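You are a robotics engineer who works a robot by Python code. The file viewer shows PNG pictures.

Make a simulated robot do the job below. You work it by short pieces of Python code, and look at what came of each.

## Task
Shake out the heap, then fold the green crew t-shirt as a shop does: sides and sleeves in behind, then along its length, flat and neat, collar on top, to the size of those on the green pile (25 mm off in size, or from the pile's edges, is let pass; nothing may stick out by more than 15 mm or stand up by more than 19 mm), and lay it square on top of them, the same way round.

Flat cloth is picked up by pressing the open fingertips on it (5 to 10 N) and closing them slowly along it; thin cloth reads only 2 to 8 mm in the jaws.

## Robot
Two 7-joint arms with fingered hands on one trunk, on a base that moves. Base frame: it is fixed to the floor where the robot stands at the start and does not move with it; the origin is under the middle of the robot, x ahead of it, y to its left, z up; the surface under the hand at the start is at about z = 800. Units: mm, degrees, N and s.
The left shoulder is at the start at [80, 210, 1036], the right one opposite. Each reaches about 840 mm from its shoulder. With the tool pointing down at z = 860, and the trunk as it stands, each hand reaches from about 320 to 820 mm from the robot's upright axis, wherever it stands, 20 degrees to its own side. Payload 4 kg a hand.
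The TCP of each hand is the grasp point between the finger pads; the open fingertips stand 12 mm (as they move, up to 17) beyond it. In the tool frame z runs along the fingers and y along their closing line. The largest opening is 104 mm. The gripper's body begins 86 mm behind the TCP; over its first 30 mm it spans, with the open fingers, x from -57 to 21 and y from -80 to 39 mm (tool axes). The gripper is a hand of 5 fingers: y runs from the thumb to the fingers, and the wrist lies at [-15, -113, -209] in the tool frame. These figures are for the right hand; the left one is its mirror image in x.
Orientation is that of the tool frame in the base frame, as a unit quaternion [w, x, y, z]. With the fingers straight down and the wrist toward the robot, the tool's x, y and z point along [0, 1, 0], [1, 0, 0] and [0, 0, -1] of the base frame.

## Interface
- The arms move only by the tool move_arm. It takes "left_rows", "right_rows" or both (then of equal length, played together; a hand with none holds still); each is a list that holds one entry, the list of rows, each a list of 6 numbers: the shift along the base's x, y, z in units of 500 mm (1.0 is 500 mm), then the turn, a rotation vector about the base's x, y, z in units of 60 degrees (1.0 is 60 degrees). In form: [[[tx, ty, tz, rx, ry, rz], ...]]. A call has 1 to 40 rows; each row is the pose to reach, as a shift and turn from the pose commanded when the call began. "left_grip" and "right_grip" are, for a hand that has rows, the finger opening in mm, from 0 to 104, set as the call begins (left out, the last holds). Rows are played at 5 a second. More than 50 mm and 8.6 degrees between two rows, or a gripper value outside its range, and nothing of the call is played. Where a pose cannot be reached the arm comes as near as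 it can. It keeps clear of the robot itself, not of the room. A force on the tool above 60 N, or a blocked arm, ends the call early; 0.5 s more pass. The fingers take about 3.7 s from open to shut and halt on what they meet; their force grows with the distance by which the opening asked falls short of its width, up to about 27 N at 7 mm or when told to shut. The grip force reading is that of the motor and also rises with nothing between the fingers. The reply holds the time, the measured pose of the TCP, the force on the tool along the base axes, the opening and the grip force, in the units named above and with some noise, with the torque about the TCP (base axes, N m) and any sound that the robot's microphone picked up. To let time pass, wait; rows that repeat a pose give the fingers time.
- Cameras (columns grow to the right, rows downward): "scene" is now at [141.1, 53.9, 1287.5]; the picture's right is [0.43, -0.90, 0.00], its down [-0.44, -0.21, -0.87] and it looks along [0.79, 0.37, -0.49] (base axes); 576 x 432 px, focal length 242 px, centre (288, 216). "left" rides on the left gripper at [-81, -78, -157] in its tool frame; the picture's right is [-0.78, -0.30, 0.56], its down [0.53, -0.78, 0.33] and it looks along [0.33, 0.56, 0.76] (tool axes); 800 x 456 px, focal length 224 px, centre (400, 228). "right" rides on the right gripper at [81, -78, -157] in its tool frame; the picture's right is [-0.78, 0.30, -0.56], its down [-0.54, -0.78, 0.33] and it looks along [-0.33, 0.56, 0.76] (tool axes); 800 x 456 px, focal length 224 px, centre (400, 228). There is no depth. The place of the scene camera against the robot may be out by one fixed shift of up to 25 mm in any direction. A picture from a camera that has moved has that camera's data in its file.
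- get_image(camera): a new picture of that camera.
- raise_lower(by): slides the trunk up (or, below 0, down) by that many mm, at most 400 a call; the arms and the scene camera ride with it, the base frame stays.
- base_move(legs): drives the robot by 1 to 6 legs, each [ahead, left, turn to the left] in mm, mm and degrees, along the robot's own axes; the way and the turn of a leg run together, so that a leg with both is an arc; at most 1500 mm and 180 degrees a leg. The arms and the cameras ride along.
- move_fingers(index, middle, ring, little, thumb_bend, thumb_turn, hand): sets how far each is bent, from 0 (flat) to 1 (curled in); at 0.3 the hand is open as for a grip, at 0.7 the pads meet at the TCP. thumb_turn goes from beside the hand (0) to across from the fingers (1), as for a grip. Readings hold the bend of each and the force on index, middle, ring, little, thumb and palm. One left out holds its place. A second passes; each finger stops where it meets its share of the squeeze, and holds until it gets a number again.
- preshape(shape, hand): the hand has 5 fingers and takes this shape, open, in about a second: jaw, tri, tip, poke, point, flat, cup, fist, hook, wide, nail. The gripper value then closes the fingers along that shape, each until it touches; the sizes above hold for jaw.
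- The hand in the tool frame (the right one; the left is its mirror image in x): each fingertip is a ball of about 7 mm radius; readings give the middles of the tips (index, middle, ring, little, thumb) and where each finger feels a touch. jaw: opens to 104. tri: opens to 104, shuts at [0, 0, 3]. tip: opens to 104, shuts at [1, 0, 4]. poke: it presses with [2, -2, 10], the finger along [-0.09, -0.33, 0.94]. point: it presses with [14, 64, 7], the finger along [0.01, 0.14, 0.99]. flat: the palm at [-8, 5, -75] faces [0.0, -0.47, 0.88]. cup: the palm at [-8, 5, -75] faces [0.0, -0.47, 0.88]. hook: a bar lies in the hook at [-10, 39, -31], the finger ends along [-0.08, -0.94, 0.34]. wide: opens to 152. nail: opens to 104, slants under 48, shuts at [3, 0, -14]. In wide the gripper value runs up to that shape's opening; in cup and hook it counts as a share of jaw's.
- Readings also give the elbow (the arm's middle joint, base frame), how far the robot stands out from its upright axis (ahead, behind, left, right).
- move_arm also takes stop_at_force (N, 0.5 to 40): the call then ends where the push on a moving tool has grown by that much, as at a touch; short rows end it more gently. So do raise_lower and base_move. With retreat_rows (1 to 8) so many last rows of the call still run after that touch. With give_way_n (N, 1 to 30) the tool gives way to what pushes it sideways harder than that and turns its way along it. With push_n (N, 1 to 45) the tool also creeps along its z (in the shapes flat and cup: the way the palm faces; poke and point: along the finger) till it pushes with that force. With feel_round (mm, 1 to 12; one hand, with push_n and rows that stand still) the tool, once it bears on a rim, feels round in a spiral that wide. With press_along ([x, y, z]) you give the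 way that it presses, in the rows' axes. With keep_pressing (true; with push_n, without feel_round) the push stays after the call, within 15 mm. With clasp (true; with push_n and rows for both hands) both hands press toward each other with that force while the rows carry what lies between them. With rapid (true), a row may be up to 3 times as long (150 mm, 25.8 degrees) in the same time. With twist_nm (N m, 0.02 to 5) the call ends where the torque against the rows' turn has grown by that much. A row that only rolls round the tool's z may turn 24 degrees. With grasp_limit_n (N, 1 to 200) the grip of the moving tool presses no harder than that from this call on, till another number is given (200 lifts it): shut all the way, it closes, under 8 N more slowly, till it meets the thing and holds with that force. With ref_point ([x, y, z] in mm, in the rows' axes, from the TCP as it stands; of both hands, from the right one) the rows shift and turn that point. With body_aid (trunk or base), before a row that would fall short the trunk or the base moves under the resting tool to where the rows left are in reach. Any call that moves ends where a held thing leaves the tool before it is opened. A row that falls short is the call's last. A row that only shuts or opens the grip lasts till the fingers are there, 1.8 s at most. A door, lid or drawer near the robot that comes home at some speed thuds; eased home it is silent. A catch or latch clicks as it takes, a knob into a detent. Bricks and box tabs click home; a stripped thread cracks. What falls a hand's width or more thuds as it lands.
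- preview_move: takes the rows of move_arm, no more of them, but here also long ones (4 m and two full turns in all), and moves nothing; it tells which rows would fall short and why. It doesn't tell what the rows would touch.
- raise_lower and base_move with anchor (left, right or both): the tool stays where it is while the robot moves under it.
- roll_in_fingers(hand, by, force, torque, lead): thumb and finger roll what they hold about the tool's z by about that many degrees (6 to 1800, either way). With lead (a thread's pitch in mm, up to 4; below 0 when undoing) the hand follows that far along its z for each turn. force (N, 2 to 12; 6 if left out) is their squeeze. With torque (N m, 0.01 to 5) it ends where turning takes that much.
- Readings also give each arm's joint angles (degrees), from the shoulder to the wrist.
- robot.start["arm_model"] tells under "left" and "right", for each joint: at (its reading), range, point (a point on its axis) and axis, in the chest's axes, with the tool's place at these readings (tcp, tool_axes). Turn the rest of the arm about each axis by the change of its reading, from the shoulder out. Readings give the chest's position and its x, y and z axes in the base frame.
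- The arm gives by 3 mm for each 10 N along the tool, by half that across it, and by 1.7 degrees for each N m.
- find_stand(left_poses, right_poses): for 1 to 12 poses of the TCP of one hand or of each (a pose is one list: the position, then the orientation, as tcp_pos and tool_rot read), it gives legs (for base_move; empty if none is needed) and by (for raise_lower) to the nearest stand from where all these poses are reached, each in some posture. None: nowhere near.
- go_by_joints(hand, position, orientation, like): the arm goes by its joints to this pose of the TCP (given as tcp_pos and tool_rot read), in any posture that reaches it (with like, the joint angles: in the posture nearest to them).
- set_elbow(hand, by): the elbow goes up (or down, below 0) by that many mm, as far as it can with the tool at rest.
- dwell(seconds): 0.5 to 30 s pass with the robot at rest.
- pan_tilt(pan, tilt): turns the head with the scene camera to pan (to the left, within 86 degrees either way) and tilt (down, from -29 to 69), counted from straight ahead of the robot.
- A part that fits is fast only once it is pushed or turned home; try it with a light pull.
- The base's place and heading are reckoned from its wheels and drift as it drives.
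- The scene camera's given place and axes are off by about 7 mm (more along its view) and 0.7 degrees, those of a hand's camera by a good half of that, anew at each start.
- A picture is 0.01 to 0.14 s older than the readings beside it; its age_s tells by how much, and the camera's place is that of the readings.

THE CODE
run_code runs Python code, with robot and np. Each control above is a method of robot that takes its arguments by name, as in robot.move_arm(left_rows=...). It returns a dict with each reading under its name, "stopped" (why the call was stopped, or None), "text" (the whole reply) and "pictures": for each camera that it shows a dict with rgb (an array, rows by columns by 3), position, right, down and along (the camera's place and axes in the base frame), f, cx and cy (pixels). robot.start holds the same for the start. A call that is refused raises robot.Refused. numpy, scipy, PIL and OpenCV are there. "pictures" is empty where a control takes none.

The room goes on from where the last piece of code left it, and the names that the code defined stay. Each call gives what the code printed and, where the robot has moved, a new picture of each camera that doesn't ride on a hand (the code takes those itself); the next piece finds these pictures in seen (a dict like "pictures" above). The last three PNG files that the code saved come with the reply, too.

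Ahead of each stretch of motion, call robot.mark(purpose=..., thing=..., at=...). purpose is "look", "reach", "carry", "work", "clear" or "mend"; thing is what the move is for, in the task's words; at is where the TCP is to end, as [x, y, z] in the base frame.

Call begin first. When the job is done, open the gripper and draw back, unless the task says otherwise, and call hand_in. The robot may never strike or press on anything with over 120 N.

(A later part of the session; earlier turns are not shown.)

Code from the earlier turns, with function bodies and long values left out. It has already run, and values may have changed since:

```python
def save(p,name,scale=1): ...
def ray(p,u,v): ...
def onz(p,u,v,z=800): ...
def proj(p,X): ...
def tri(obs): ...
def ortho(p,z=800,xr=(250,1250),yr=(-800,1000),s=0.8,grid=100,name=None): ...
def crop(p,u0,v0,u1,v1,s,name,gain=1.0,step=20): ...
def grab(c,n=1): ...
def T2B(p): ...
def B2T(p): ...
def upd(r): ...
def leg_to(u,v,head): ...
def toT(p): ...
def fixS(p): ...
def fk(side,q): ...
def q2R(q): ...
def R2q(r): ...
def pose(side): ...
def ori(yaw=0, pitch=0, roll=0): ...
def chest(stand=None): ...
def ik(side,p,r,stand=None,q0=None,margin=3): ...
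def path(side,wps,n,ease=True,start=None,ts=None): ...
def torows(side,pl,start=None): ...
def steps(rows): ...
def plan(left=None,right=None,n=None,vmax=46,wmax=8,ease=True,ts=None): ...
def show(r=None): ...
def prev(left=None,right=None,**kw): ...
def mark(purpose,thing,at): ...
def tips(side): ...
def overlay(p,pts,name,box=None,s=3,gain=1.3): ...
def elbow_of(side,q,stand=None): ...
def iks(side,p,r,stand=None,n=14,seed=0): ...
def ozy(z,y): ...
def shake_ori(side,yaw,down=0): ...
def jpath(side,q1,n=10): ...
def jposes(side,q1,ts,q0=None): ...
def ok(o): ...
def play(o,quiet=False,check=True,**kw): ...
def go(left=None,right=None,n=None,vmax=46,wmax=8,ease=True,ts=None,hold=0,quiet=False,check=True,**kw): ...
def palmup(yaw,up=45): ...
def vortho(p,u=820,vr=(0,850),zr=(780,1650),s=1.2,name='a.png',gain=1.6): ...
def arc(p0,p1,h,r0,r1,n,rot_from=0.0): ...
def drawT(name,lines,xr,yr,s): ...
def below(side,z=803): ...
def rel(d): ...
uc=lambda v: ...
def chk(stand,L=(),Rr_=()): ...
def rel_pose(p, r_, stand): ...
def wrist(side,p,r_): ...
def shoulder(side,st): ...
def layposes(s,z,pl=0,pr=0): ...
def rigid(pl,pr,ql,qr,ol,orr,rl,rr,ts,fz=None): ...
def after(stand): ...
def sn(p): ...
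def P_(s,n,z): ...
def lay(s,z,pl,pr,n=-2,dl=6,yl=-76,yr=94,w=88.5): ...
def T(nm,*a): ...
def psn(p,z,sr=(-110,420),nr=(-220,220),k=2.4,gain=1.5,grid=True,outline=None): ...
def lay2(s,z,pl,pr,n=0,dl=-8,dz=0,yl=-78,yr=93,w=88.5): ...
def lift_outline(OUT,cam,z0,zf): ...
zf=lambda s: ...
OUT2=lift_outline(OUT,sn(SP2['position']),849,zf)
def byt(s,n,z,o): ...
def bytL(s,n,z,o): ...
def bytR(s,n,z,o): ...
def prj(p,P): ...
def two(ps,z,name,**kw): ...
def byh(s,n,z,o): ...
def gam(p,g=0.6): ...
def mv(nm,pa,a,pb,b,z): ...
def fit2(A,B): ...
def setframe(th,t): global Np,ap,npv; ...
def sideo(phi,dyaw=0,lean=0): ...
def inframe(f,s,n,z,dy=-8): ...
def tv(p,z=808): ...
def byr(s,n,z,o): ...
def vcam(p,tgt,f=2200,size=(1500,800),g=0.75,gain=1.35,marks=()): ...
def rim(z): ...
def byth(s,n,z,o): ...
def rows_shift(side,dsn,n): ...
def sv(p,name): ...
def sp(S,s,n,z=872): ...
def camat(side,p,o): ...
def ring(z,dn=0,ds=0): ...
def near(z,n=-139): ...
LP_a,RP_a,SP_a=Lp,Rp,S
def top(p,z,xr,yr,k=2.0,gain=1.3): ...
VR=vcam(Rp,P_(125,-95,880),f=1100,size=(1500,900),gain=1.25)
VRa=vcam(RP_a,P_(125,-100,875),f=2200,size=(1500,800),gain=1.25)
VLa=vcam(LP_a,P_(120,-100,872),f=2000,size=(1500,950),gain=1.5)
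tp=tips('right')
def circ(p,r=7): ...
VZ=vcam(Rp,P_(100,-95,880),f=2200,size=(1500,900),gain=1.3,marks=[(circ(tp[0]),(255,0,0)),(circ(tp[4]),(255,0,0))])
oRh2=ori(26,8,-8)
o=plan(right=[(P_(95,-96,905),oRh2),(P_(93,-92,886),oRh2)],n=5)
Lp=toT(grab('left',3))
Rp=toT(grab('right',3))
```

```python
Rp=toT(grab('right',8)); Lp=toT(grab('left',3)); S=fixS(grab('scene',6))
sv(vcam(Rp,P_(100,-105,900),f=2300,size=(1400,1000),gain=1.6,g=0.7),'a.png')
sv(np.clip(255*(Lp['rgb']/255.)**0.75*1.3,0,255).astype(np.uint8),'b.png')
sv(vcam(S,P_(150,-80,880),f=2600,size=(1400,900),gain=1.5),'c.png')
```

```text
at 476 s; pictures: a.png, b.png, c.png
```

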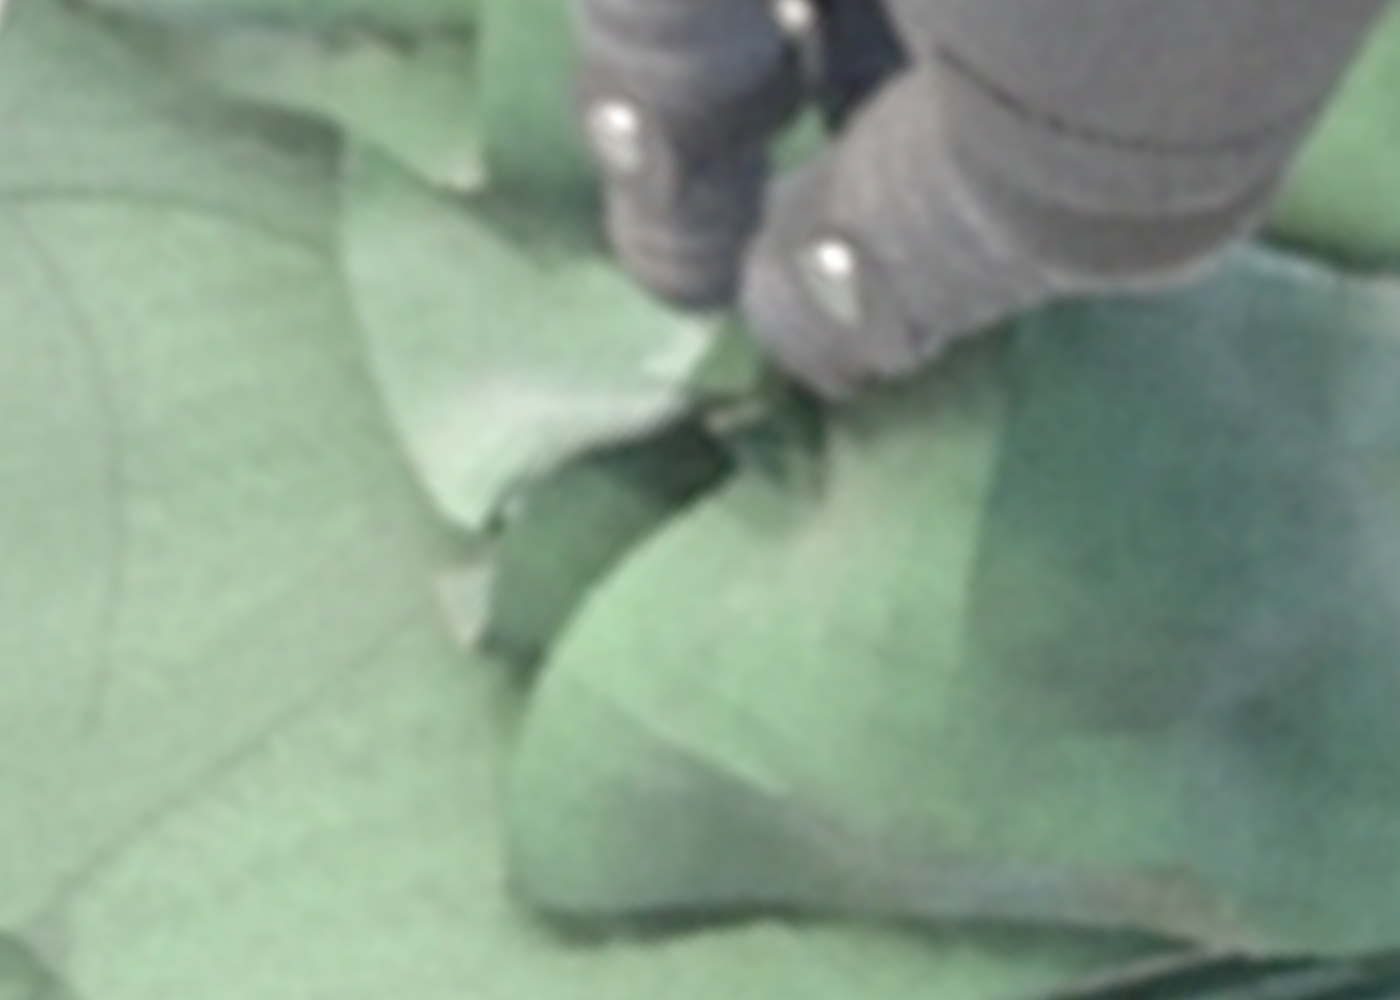

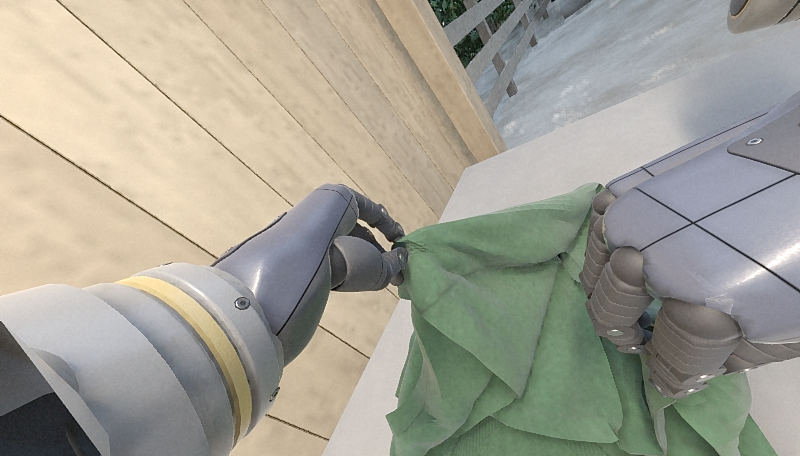

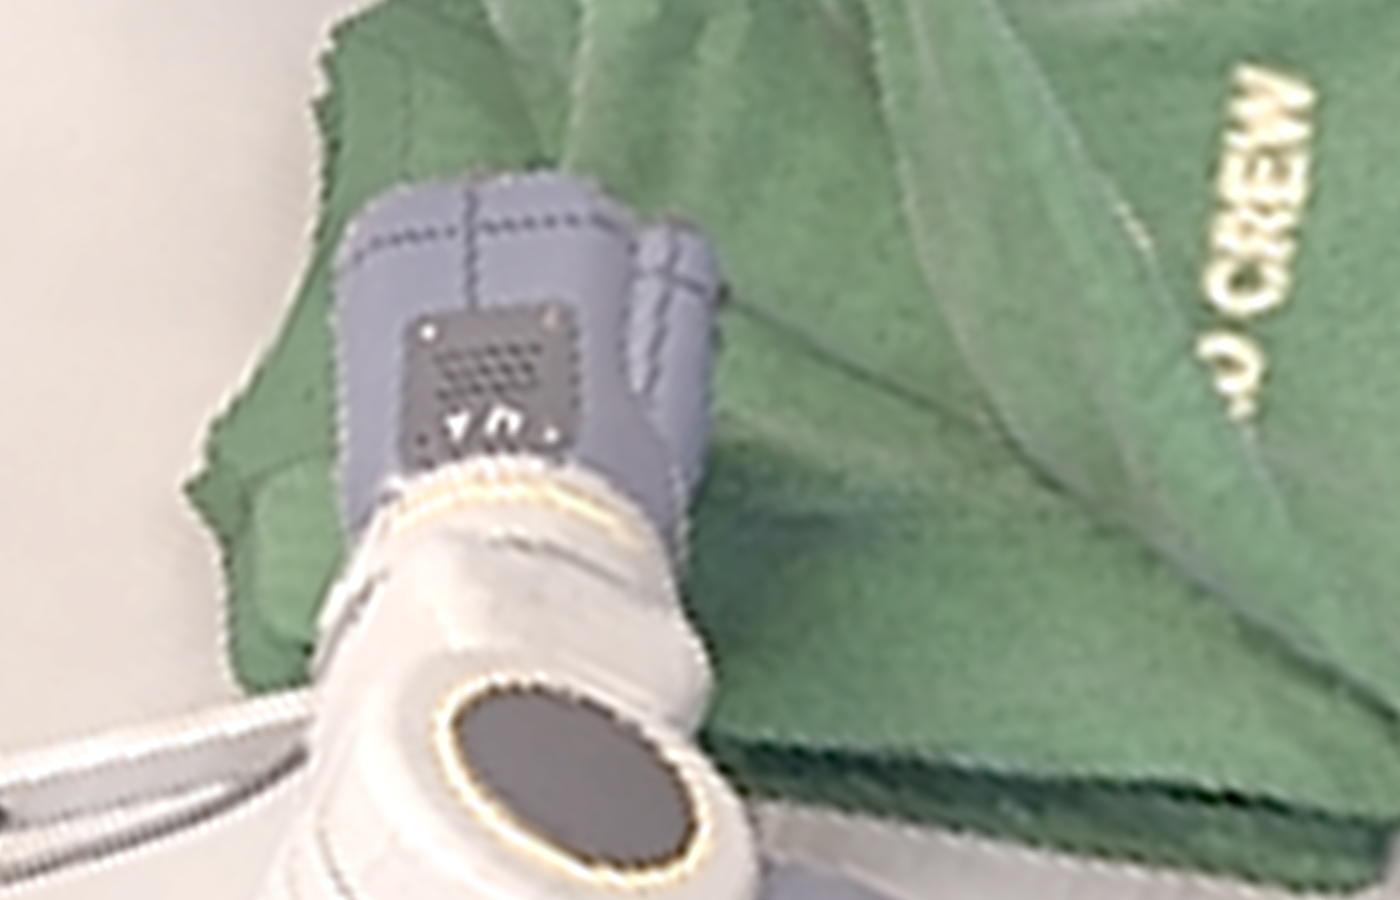

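```python
Lp=toT(grab('left',8))
VL=vcam(Lp,P_(110,-70,890),f=1900,size=(1500,800),gain=1.5); sv(VL,'a.png')
sv(psn(Lp,868,outline=OUT2,sr=(50,330),nr=(-170,100),k=4,gain=1.9),'b.png')
```

```text
at 476 s; pictures: a.png, b.png
```

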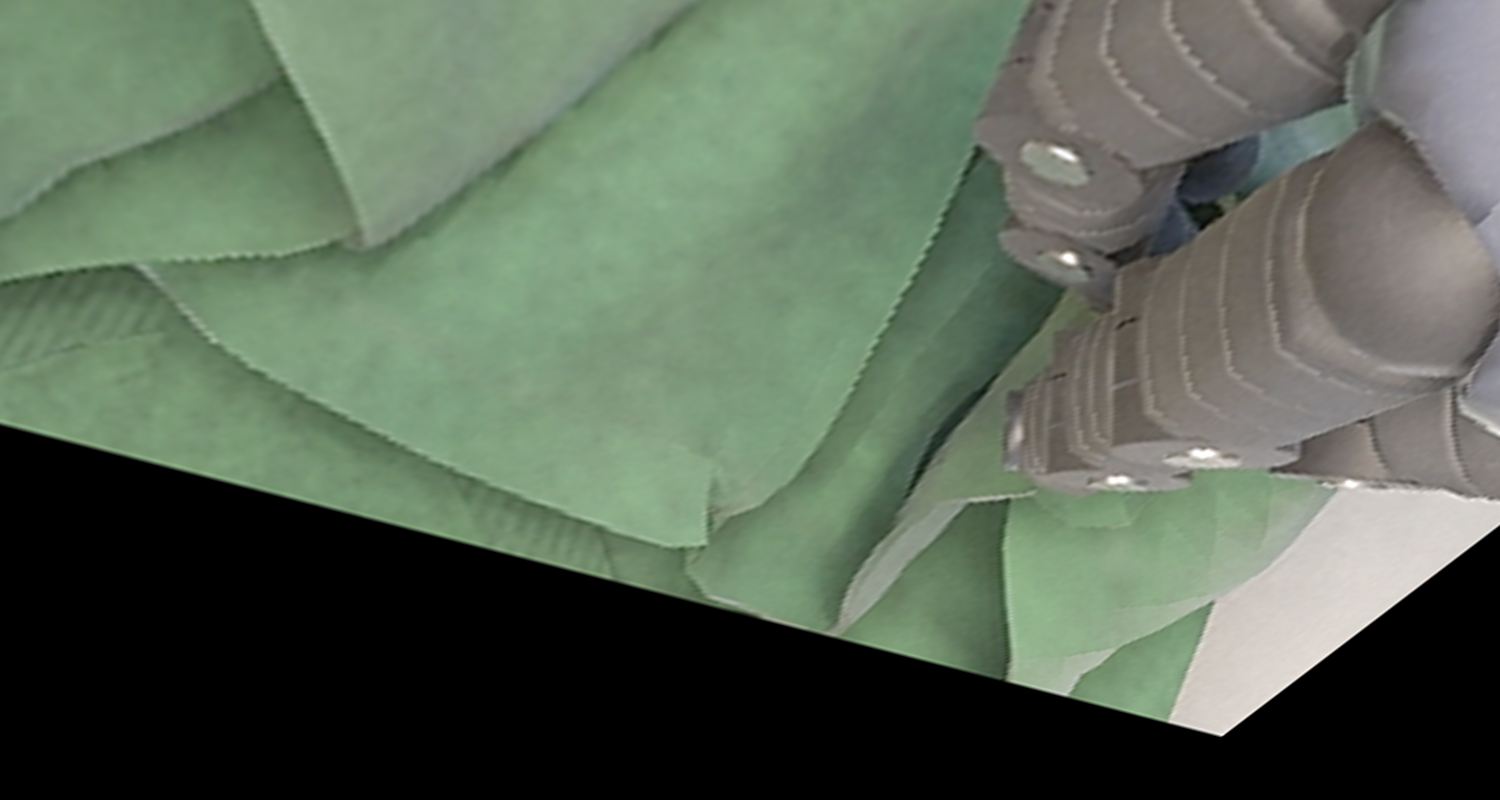

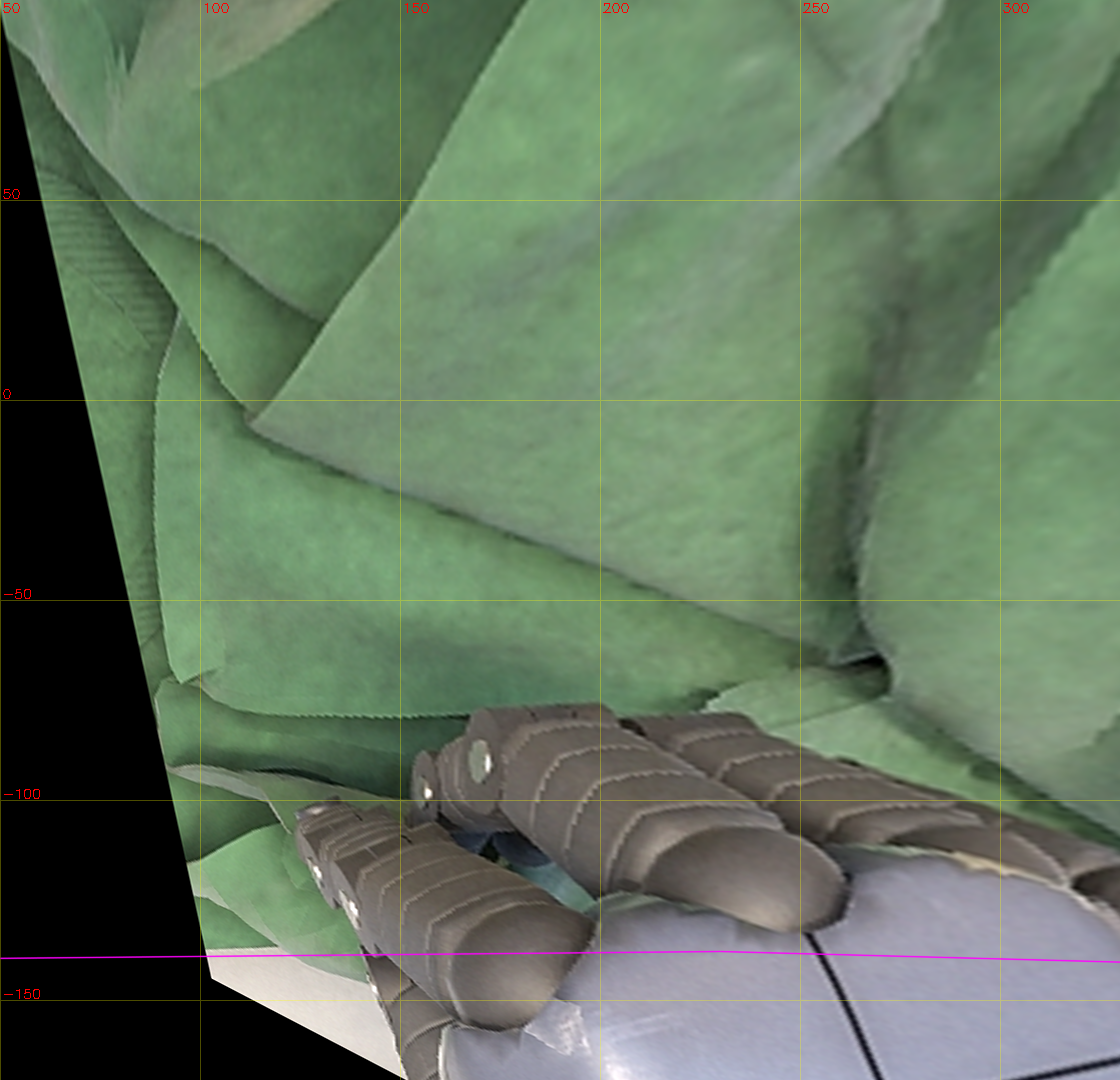

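```python
r=go(right=[(P_(133,-150,950),ori(33,32,-5))],n=6)
Rp=toT(grab('right',4)); Lp=toT(grab('left',4))
sv(vcam(Rp,P_(135,-115,895),f=1100,size=(1500,900),gain=1.4),'a.png')
sv(vcam(Lp,P_(150,-90,890),f=1300,size=(1500,900),gain=1.5),'b.png')
```

```text
t 477.2 stopped None
left [1043.7 -186.7 1027.5] z [0.29, -0.41, -0.87] y [0.5, -0.71, 0.5] F [ 2.1  0.1 -3.2] open 0.0 grip 26.7 ff [0.0, 0.1, 0.1, 0.0, 0.0, 0.1] q [18.0, 54.0, -52.0, 65.0, 96.0, -61.0, -60.0]
right [ 874.1 -215.9  949.4] z [0.49, 0.23, -0.84] y [0.68, 0.5, 0.53] F [-0.4  1.8  1.7] open 0.0 grip 26.5 ff [0.1, 0.0, 0.0, 0.0, 0.0, 0.0] q [50.0, 28.0, -125.0, 117.0, -44.0, -80.0, 71.0]
chest [ 506.  -376.  1260.9]
["right joints allow a turn about the tool's z of: [190.0, -100.0]"]
at 478 s; pictures: scene, a.png, b.png
```

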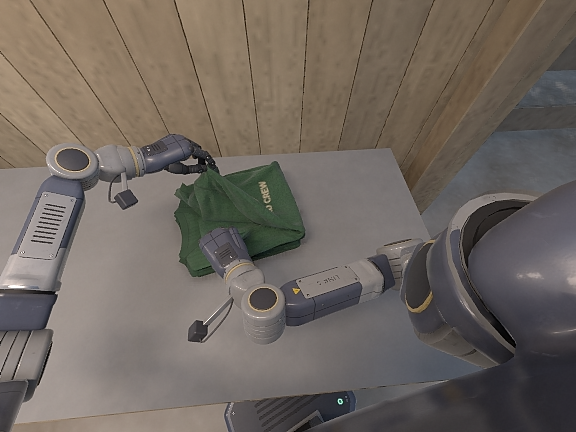

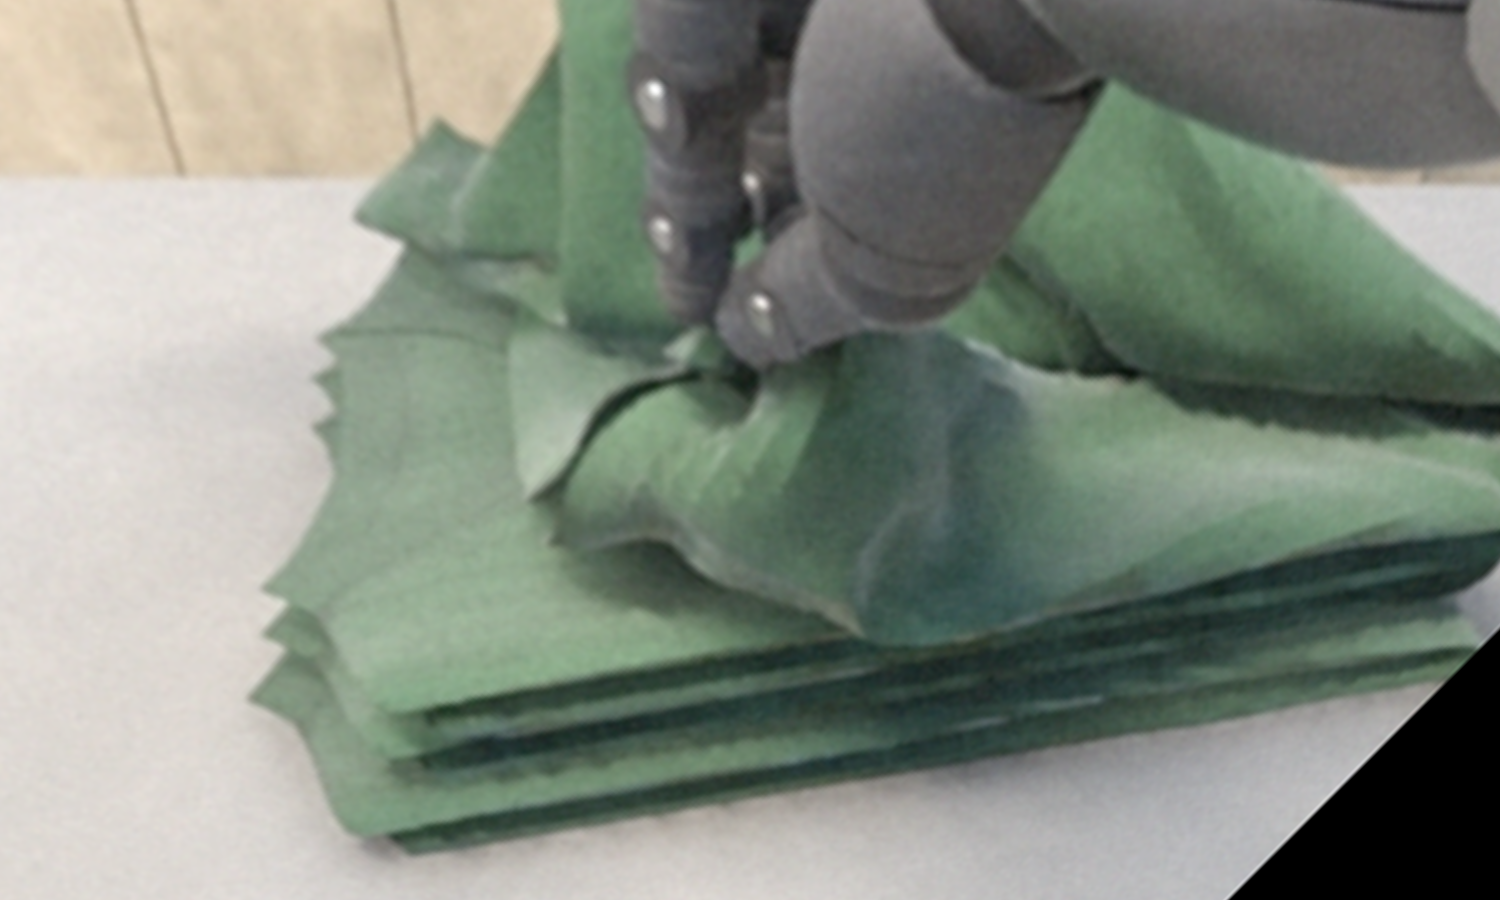

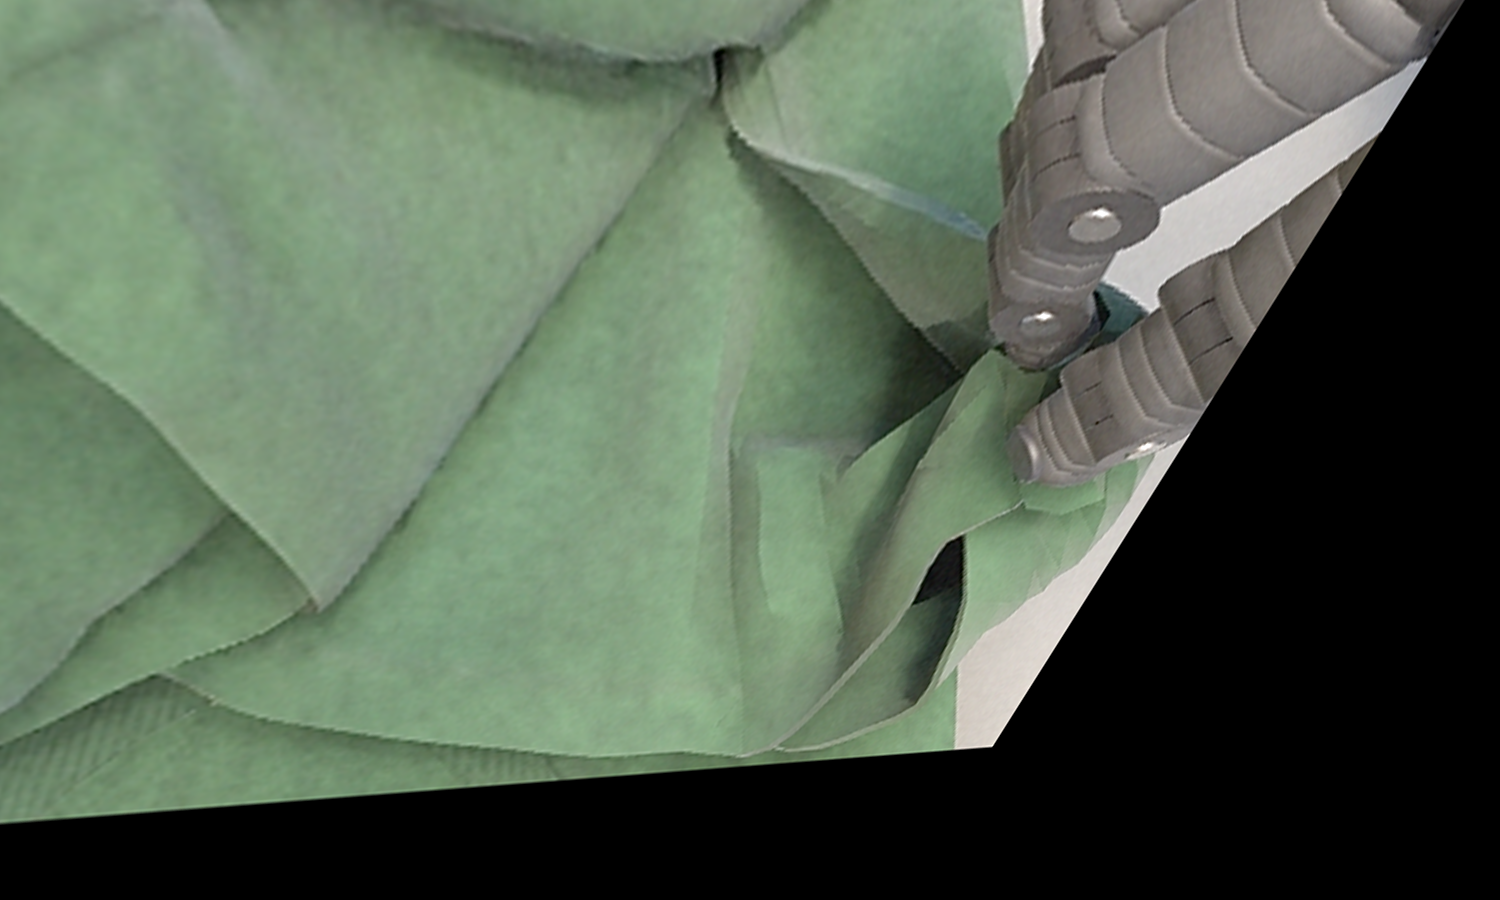

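```python
mark('mend','green crew t-shirt: lay the hem flap back in',P_(102,-84,918))
oRl=ori(30,34,-5)
r=go(right=[(P_(118,-122,942),oRl),(P_(102,-84,918),oRl)],n=7)
Rp=toT(grab('right',4)); Lp=toT(grab('left',4))
sv(vcam(Rp,P_(135,-105,890),f=1100,size=(1500,900),gain=1.4),'a.png')
sv(vcam(Lp,P_(150,-80,890),f=1300,size=(1500,900),gain=1.5),'b.png')
```

```text
t 479.5 stopped None
left [1043.8 -186.5 1027.5] z [0.29, -0.41, -0.87] y [0.5, -0.71, 0.5] F [ 2.5 -0.2 -3.5] open 0.0 grip 26.6 ff [0.0, 0.0, 0.0, 0.1, 0.0, 0.0] q [18.0, 54.0, -52.0, 65.0, 96.0, -61.0, -60.0]
right [ 929.6 -168.3  917.4] z [0.52, 0.22, -0.83] y [0.69, 0.46, 0.56] F [-0.9 -0.1  2.9] open 0.0 grip 27.0 ff [0.0, 0.1, 0.2, 0.1, 0.0, 0.0] q [39.0, 19.0, -102.0, 101.0, -48.0, -67.0, 69.0]
chest [ 506.1 -375.8 1261. ]
["right joints allow a turn about the tool's z of: [170.0, -100.0]"]
at 480 s; pictures: scene, a.png, b.png
```

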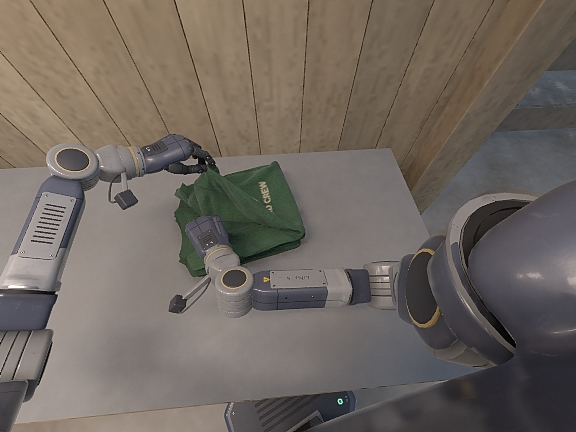

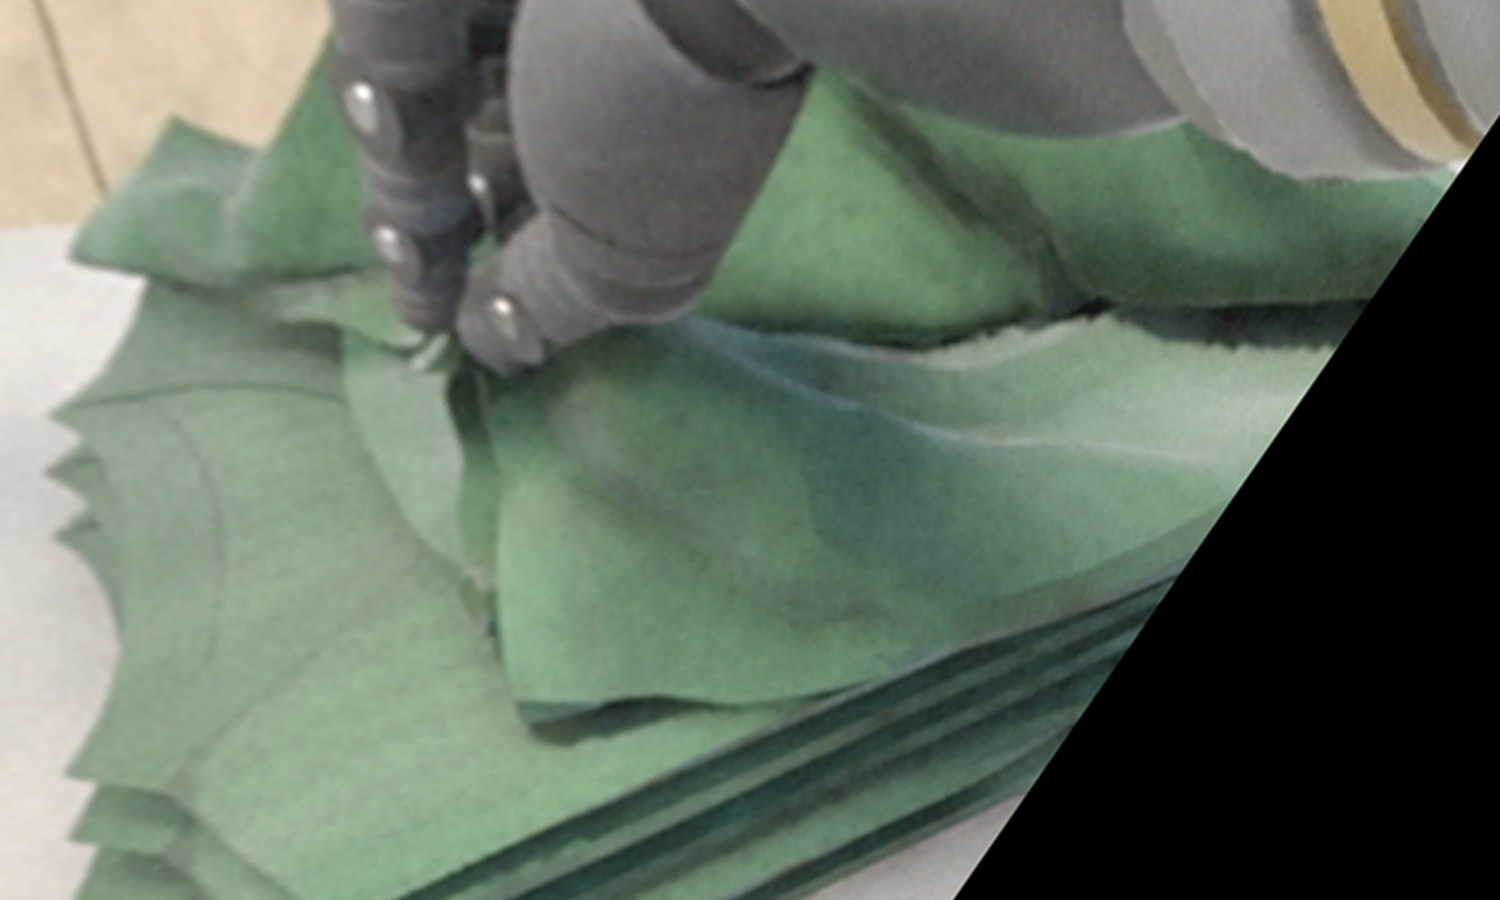

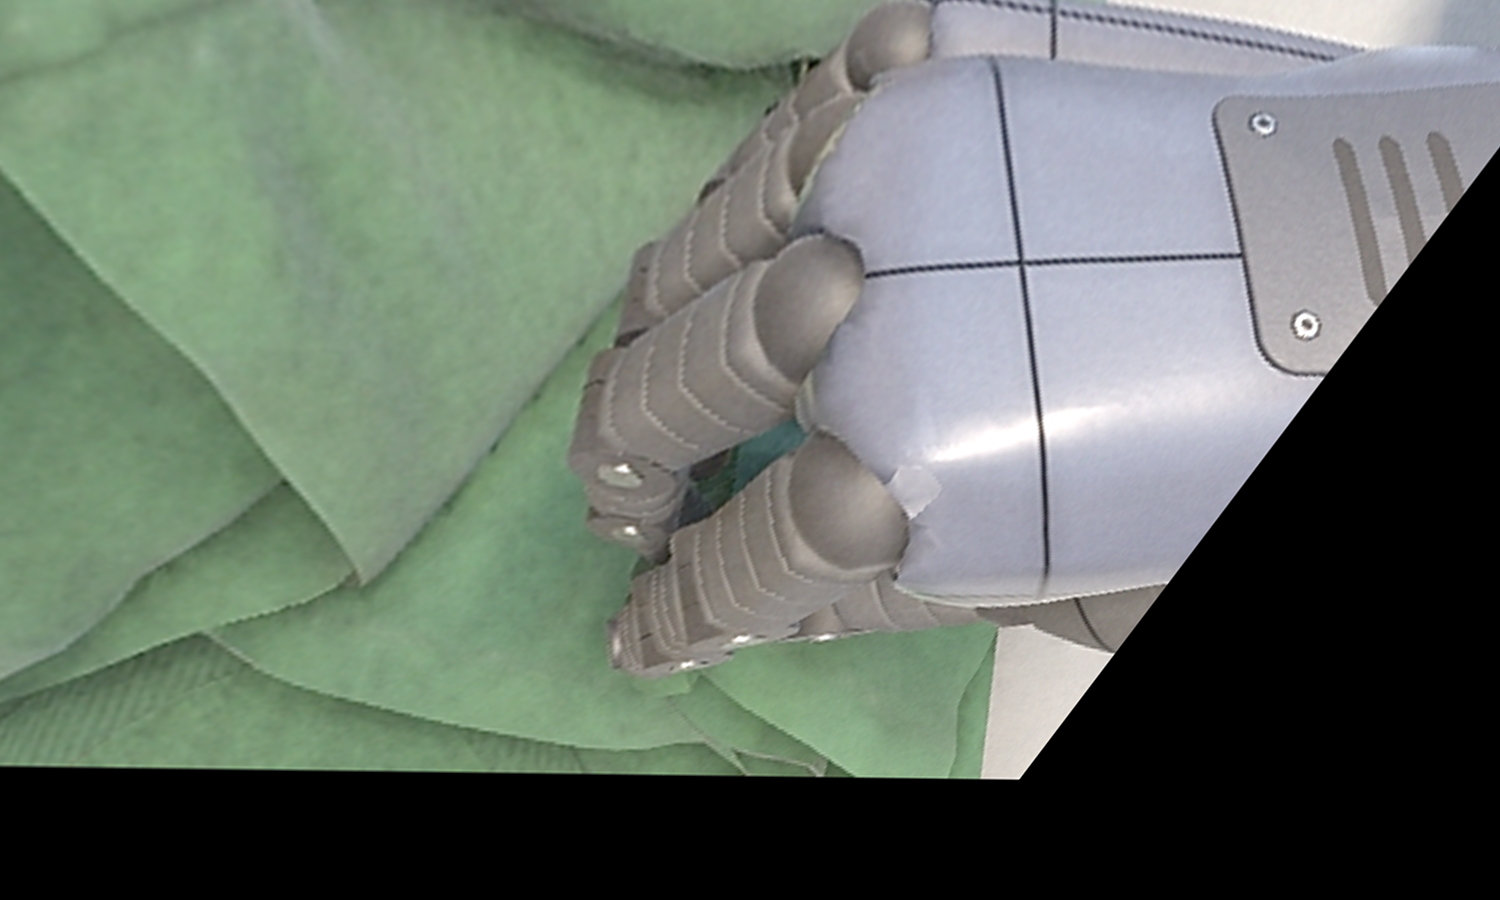

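```python
oRm=ori(29,22,-7)
r=go(right=[(P_(98,-88,900),ori(29,28,-6)),(P_(95,-94,885),oRm)],n=5,quiet=True)
Rr=[(P_(95,-94,886),oRm),(P_(95,-94,888),oRm),(P_(95,-94,892),oRm),(P_(96,-95,902),oRm),(P_(100,-102,920),ori(30,24,-6)),(P_(112,-125,935),ori(33,27,-5)),(P_(128,-152,940),ori(37,30,-4)),(P_(136,-165,940),ori(39,31,-3))]
r=play({'right_rows':[torows('right',Rr)]},right_grip=20)
Rp=toT(grab('right',4)); Lp=toT(grab('left',4))
VR=vcam(Rp,P_(150,-95,880),f=1200,size=(1500,900),gain=1.4); sv(VR,'a.png')
VL=vcam(Lp,P_(160,-80,880),f=1400,size=(1500,900),gain=1.5); sv(VL,'b.png')
```

```text
t 483.5 stopped None
left [1043.7 -187.  1027.5] z [0.29, -0.41, -0.87] y [0.5, -0.71, 0.5] F [ 2.2  1.7 -0.7] open 0.0 grip 27.2 ff [0.0, 0.1, 0.1, 0.0, 0.0, 0.0] q [18.0, 54.0, -52.0, 65.0, 96.0, -61.0, -60.0]
right [ 860.4 -222.7  940.6] z [0.43, 0.3, -0.85] y [0.65, 0.56, 0.52] F [0.2 1.6 2.8] open 20.2 grip 0.0 ff [0.0, 0.0, 0.0, 0.0, 0.0, 0.0] q [55.0, 35.0, -133.0, 120.0, -42.0, -75.0, 77.0]
chest [ 505.9 -376.2 1261.5]
["right joints allow a turn about the tool's z of: [200.0, -100.0]"]
at 483 s; pictures: scene, a.png, b.png
```

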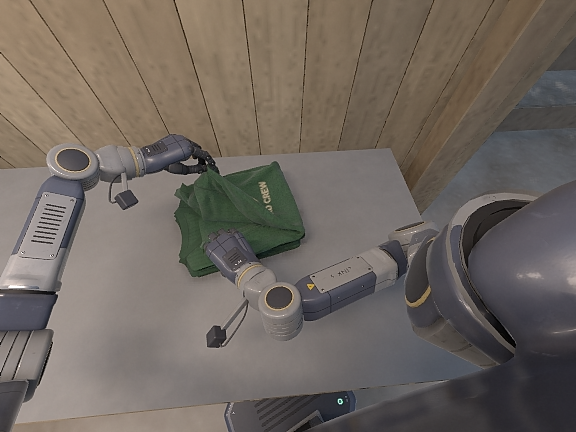

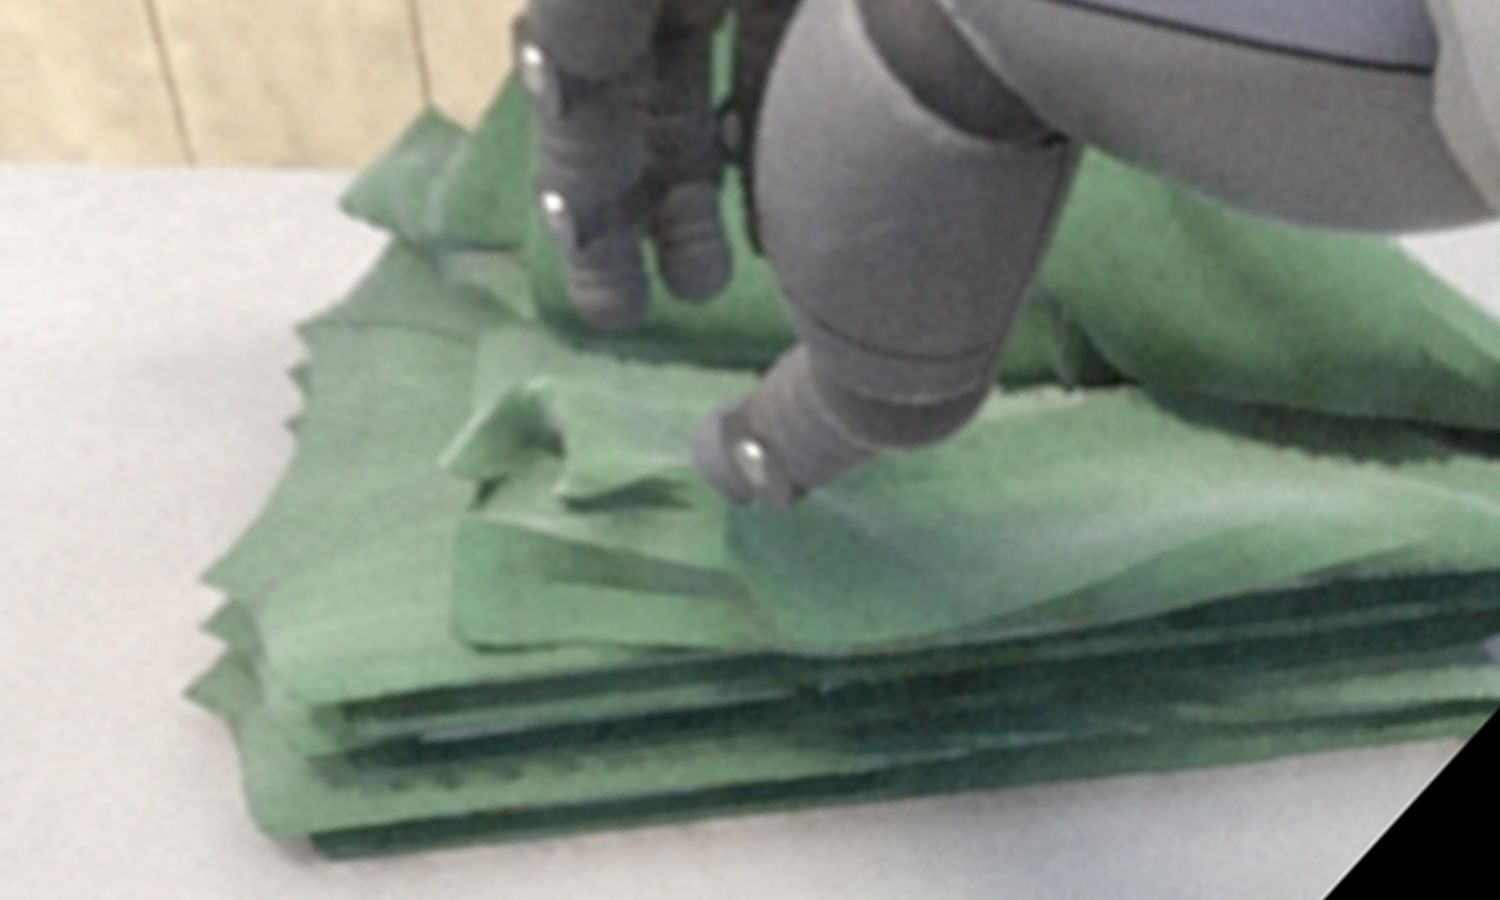

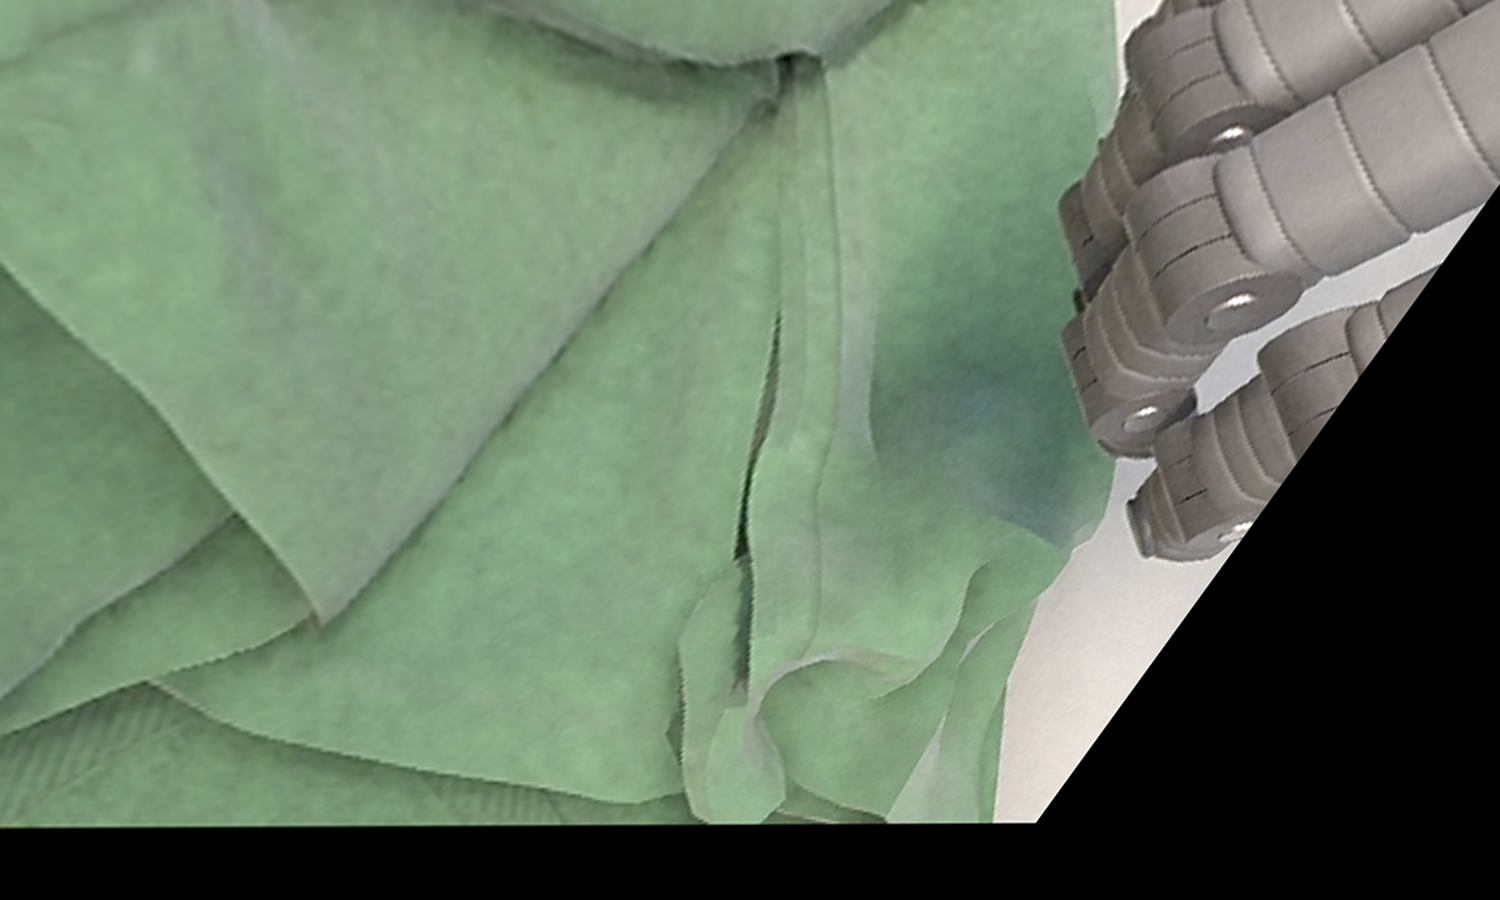

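```python
T('ridge top',(VR,540,378),(VL,770,690))
T('ridge mid',(VR,560,440),(VL,830,657))
T('ridge outer',(VR,562,492),(VL,885,690))
T('corner tip',(VR,445,462),(VL,740,835))
T('pleat',(VR,470,515),(VL,890,820))
T('fold notch',(VR,735,590),(VL,1000,520))
sv(psn(Lp,872,outline=OUT2,sr=(70,330),nr=(-170,20),k=5,gain=1.9),'a.png')
sv(vcam(Rp,P_(100,-95,880),f=2600,size=(1400,800),gain=1.4),'b.png')
```

```text
ridge top [104.5 -95.1 903.8] [2.1 2.1]
ridge mid [ 111.4 -104.3  894.6] [5.7 5.7]
ridge outer [ 110.8 -114.5  887.1] [5. 5.]
corner tip [ 83.  -94.9 883.9] [4.1 4.1]
pleat [  90.4 -119.1  885.2] [4. 4.]
fold notch [ 149.5 -131.7  872.6] [8.7 8.7]
at 483 s; pictures: a.png, b.png
```

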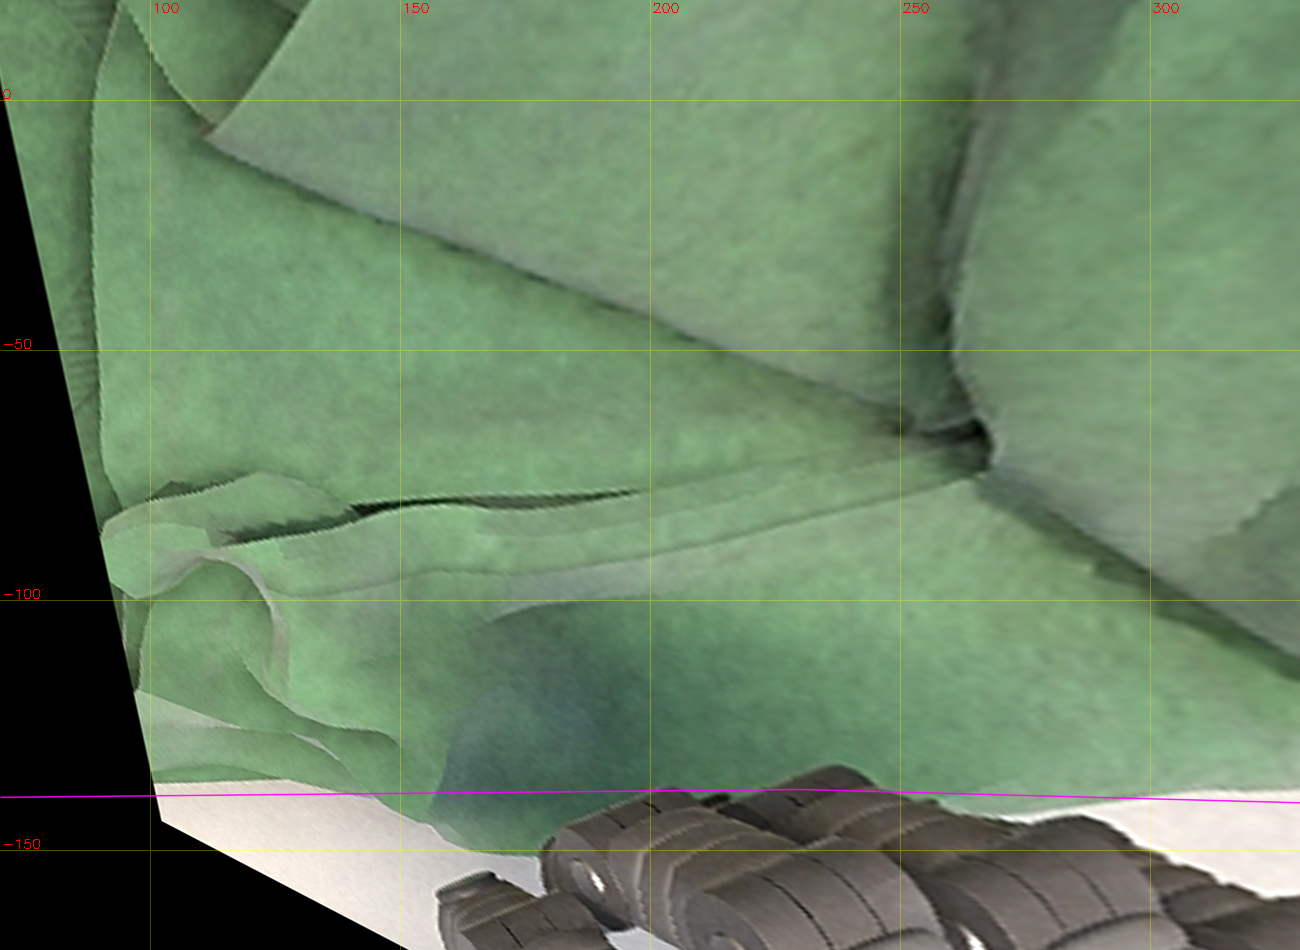

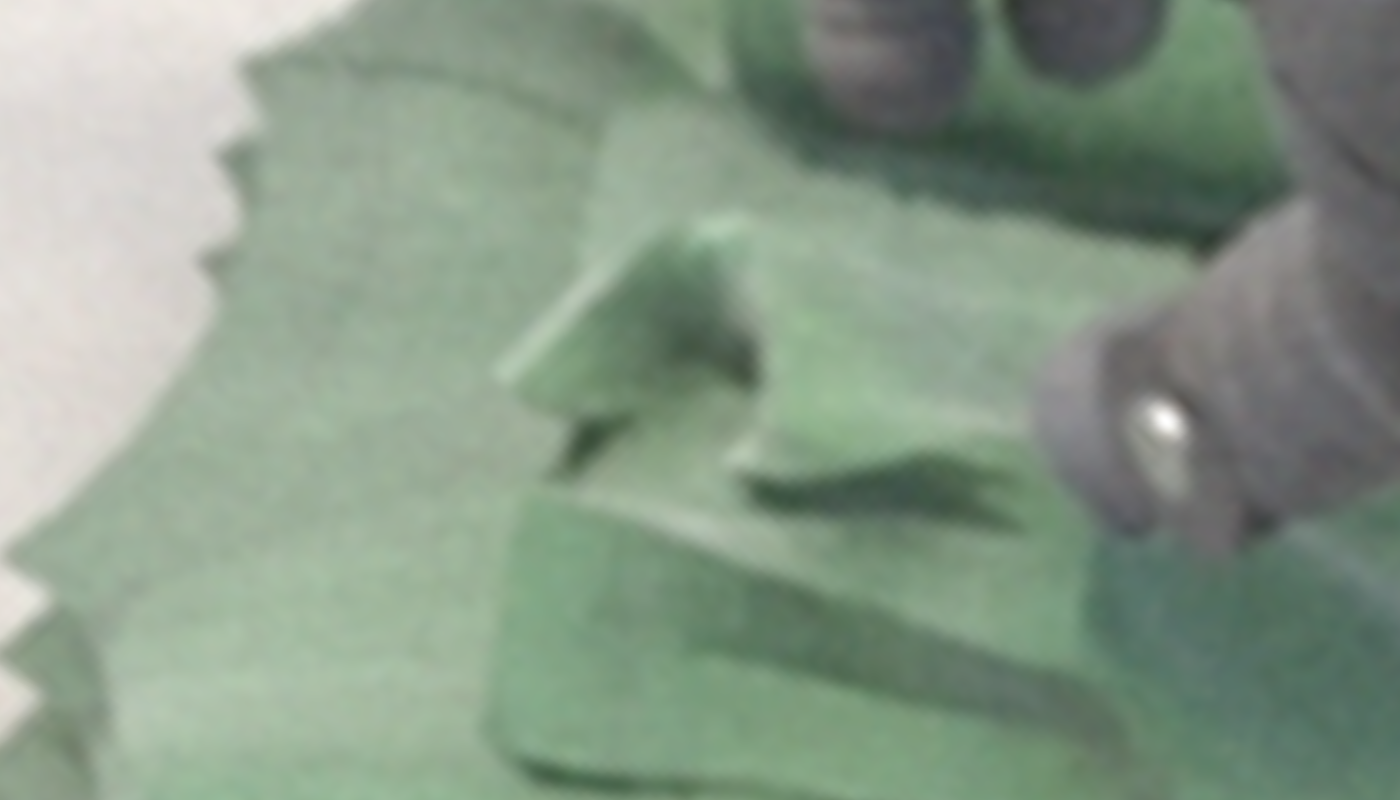

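```python
oRh3=ori(22,8,-12)
mark('mend','green crew t-shirt: pinch the tip of the hem flap corner',P_(86,-94,892))
r=go(right=[(P_(100,-110,930),ori(27,16,-9)),(P_(86,-95,912),oRh3)],right_grip=20)
print([np.round(sn(t),1) for t in tips('right')])
VRb=VR; Rp=toT(grab('right',6))
VR=vcam(Rp,P_(95,-95,890),f=2000,size=(1400,900),gain=1.4); sv(VR,'a.png')
```

```text
t 485.0 stopped None
left [1043.5 -186.2 1027.5] z [0.29, -0.41, -0.87] y [0.5, -0.71, 0.5] F [ 1.6  1.2 -0.6] open 0.0 grip 26.7 ff [0.0, 0.0, 0.0, 0.0, 0.0, 0.0] q [18.0, 54.0, -52.0, 65.0, 96.0, -61.0, -60.0]
right [ 914.4 -155.2  911. ] z [0.2, -0.15, -0.97] y [0.91, 0.39, 0.13] F [-0.5 -0.1  2.6] open 20.2 grip 0.0 ff [0.1, 0.0, 0.0, 0.0, 0.0, 0.0] q [-4.0, 35.0, -63.0, 90.0, -15.0, -98.0, 60.0]
chest [ 506.2 -375.  1260.9]
["right joints allow a turn about the tool's z of: [60.0, -120.0]"]
[array([ 77.9, -78.9, 908.1]), array([ 93.5, -76.7, 912.3]), array([108.8, -75. , 919.1]), array([122.5, -73.6, 934. ]), array([  89. , -113. ,  905.8])]
at 485 s; pictures: scene, a.png
```

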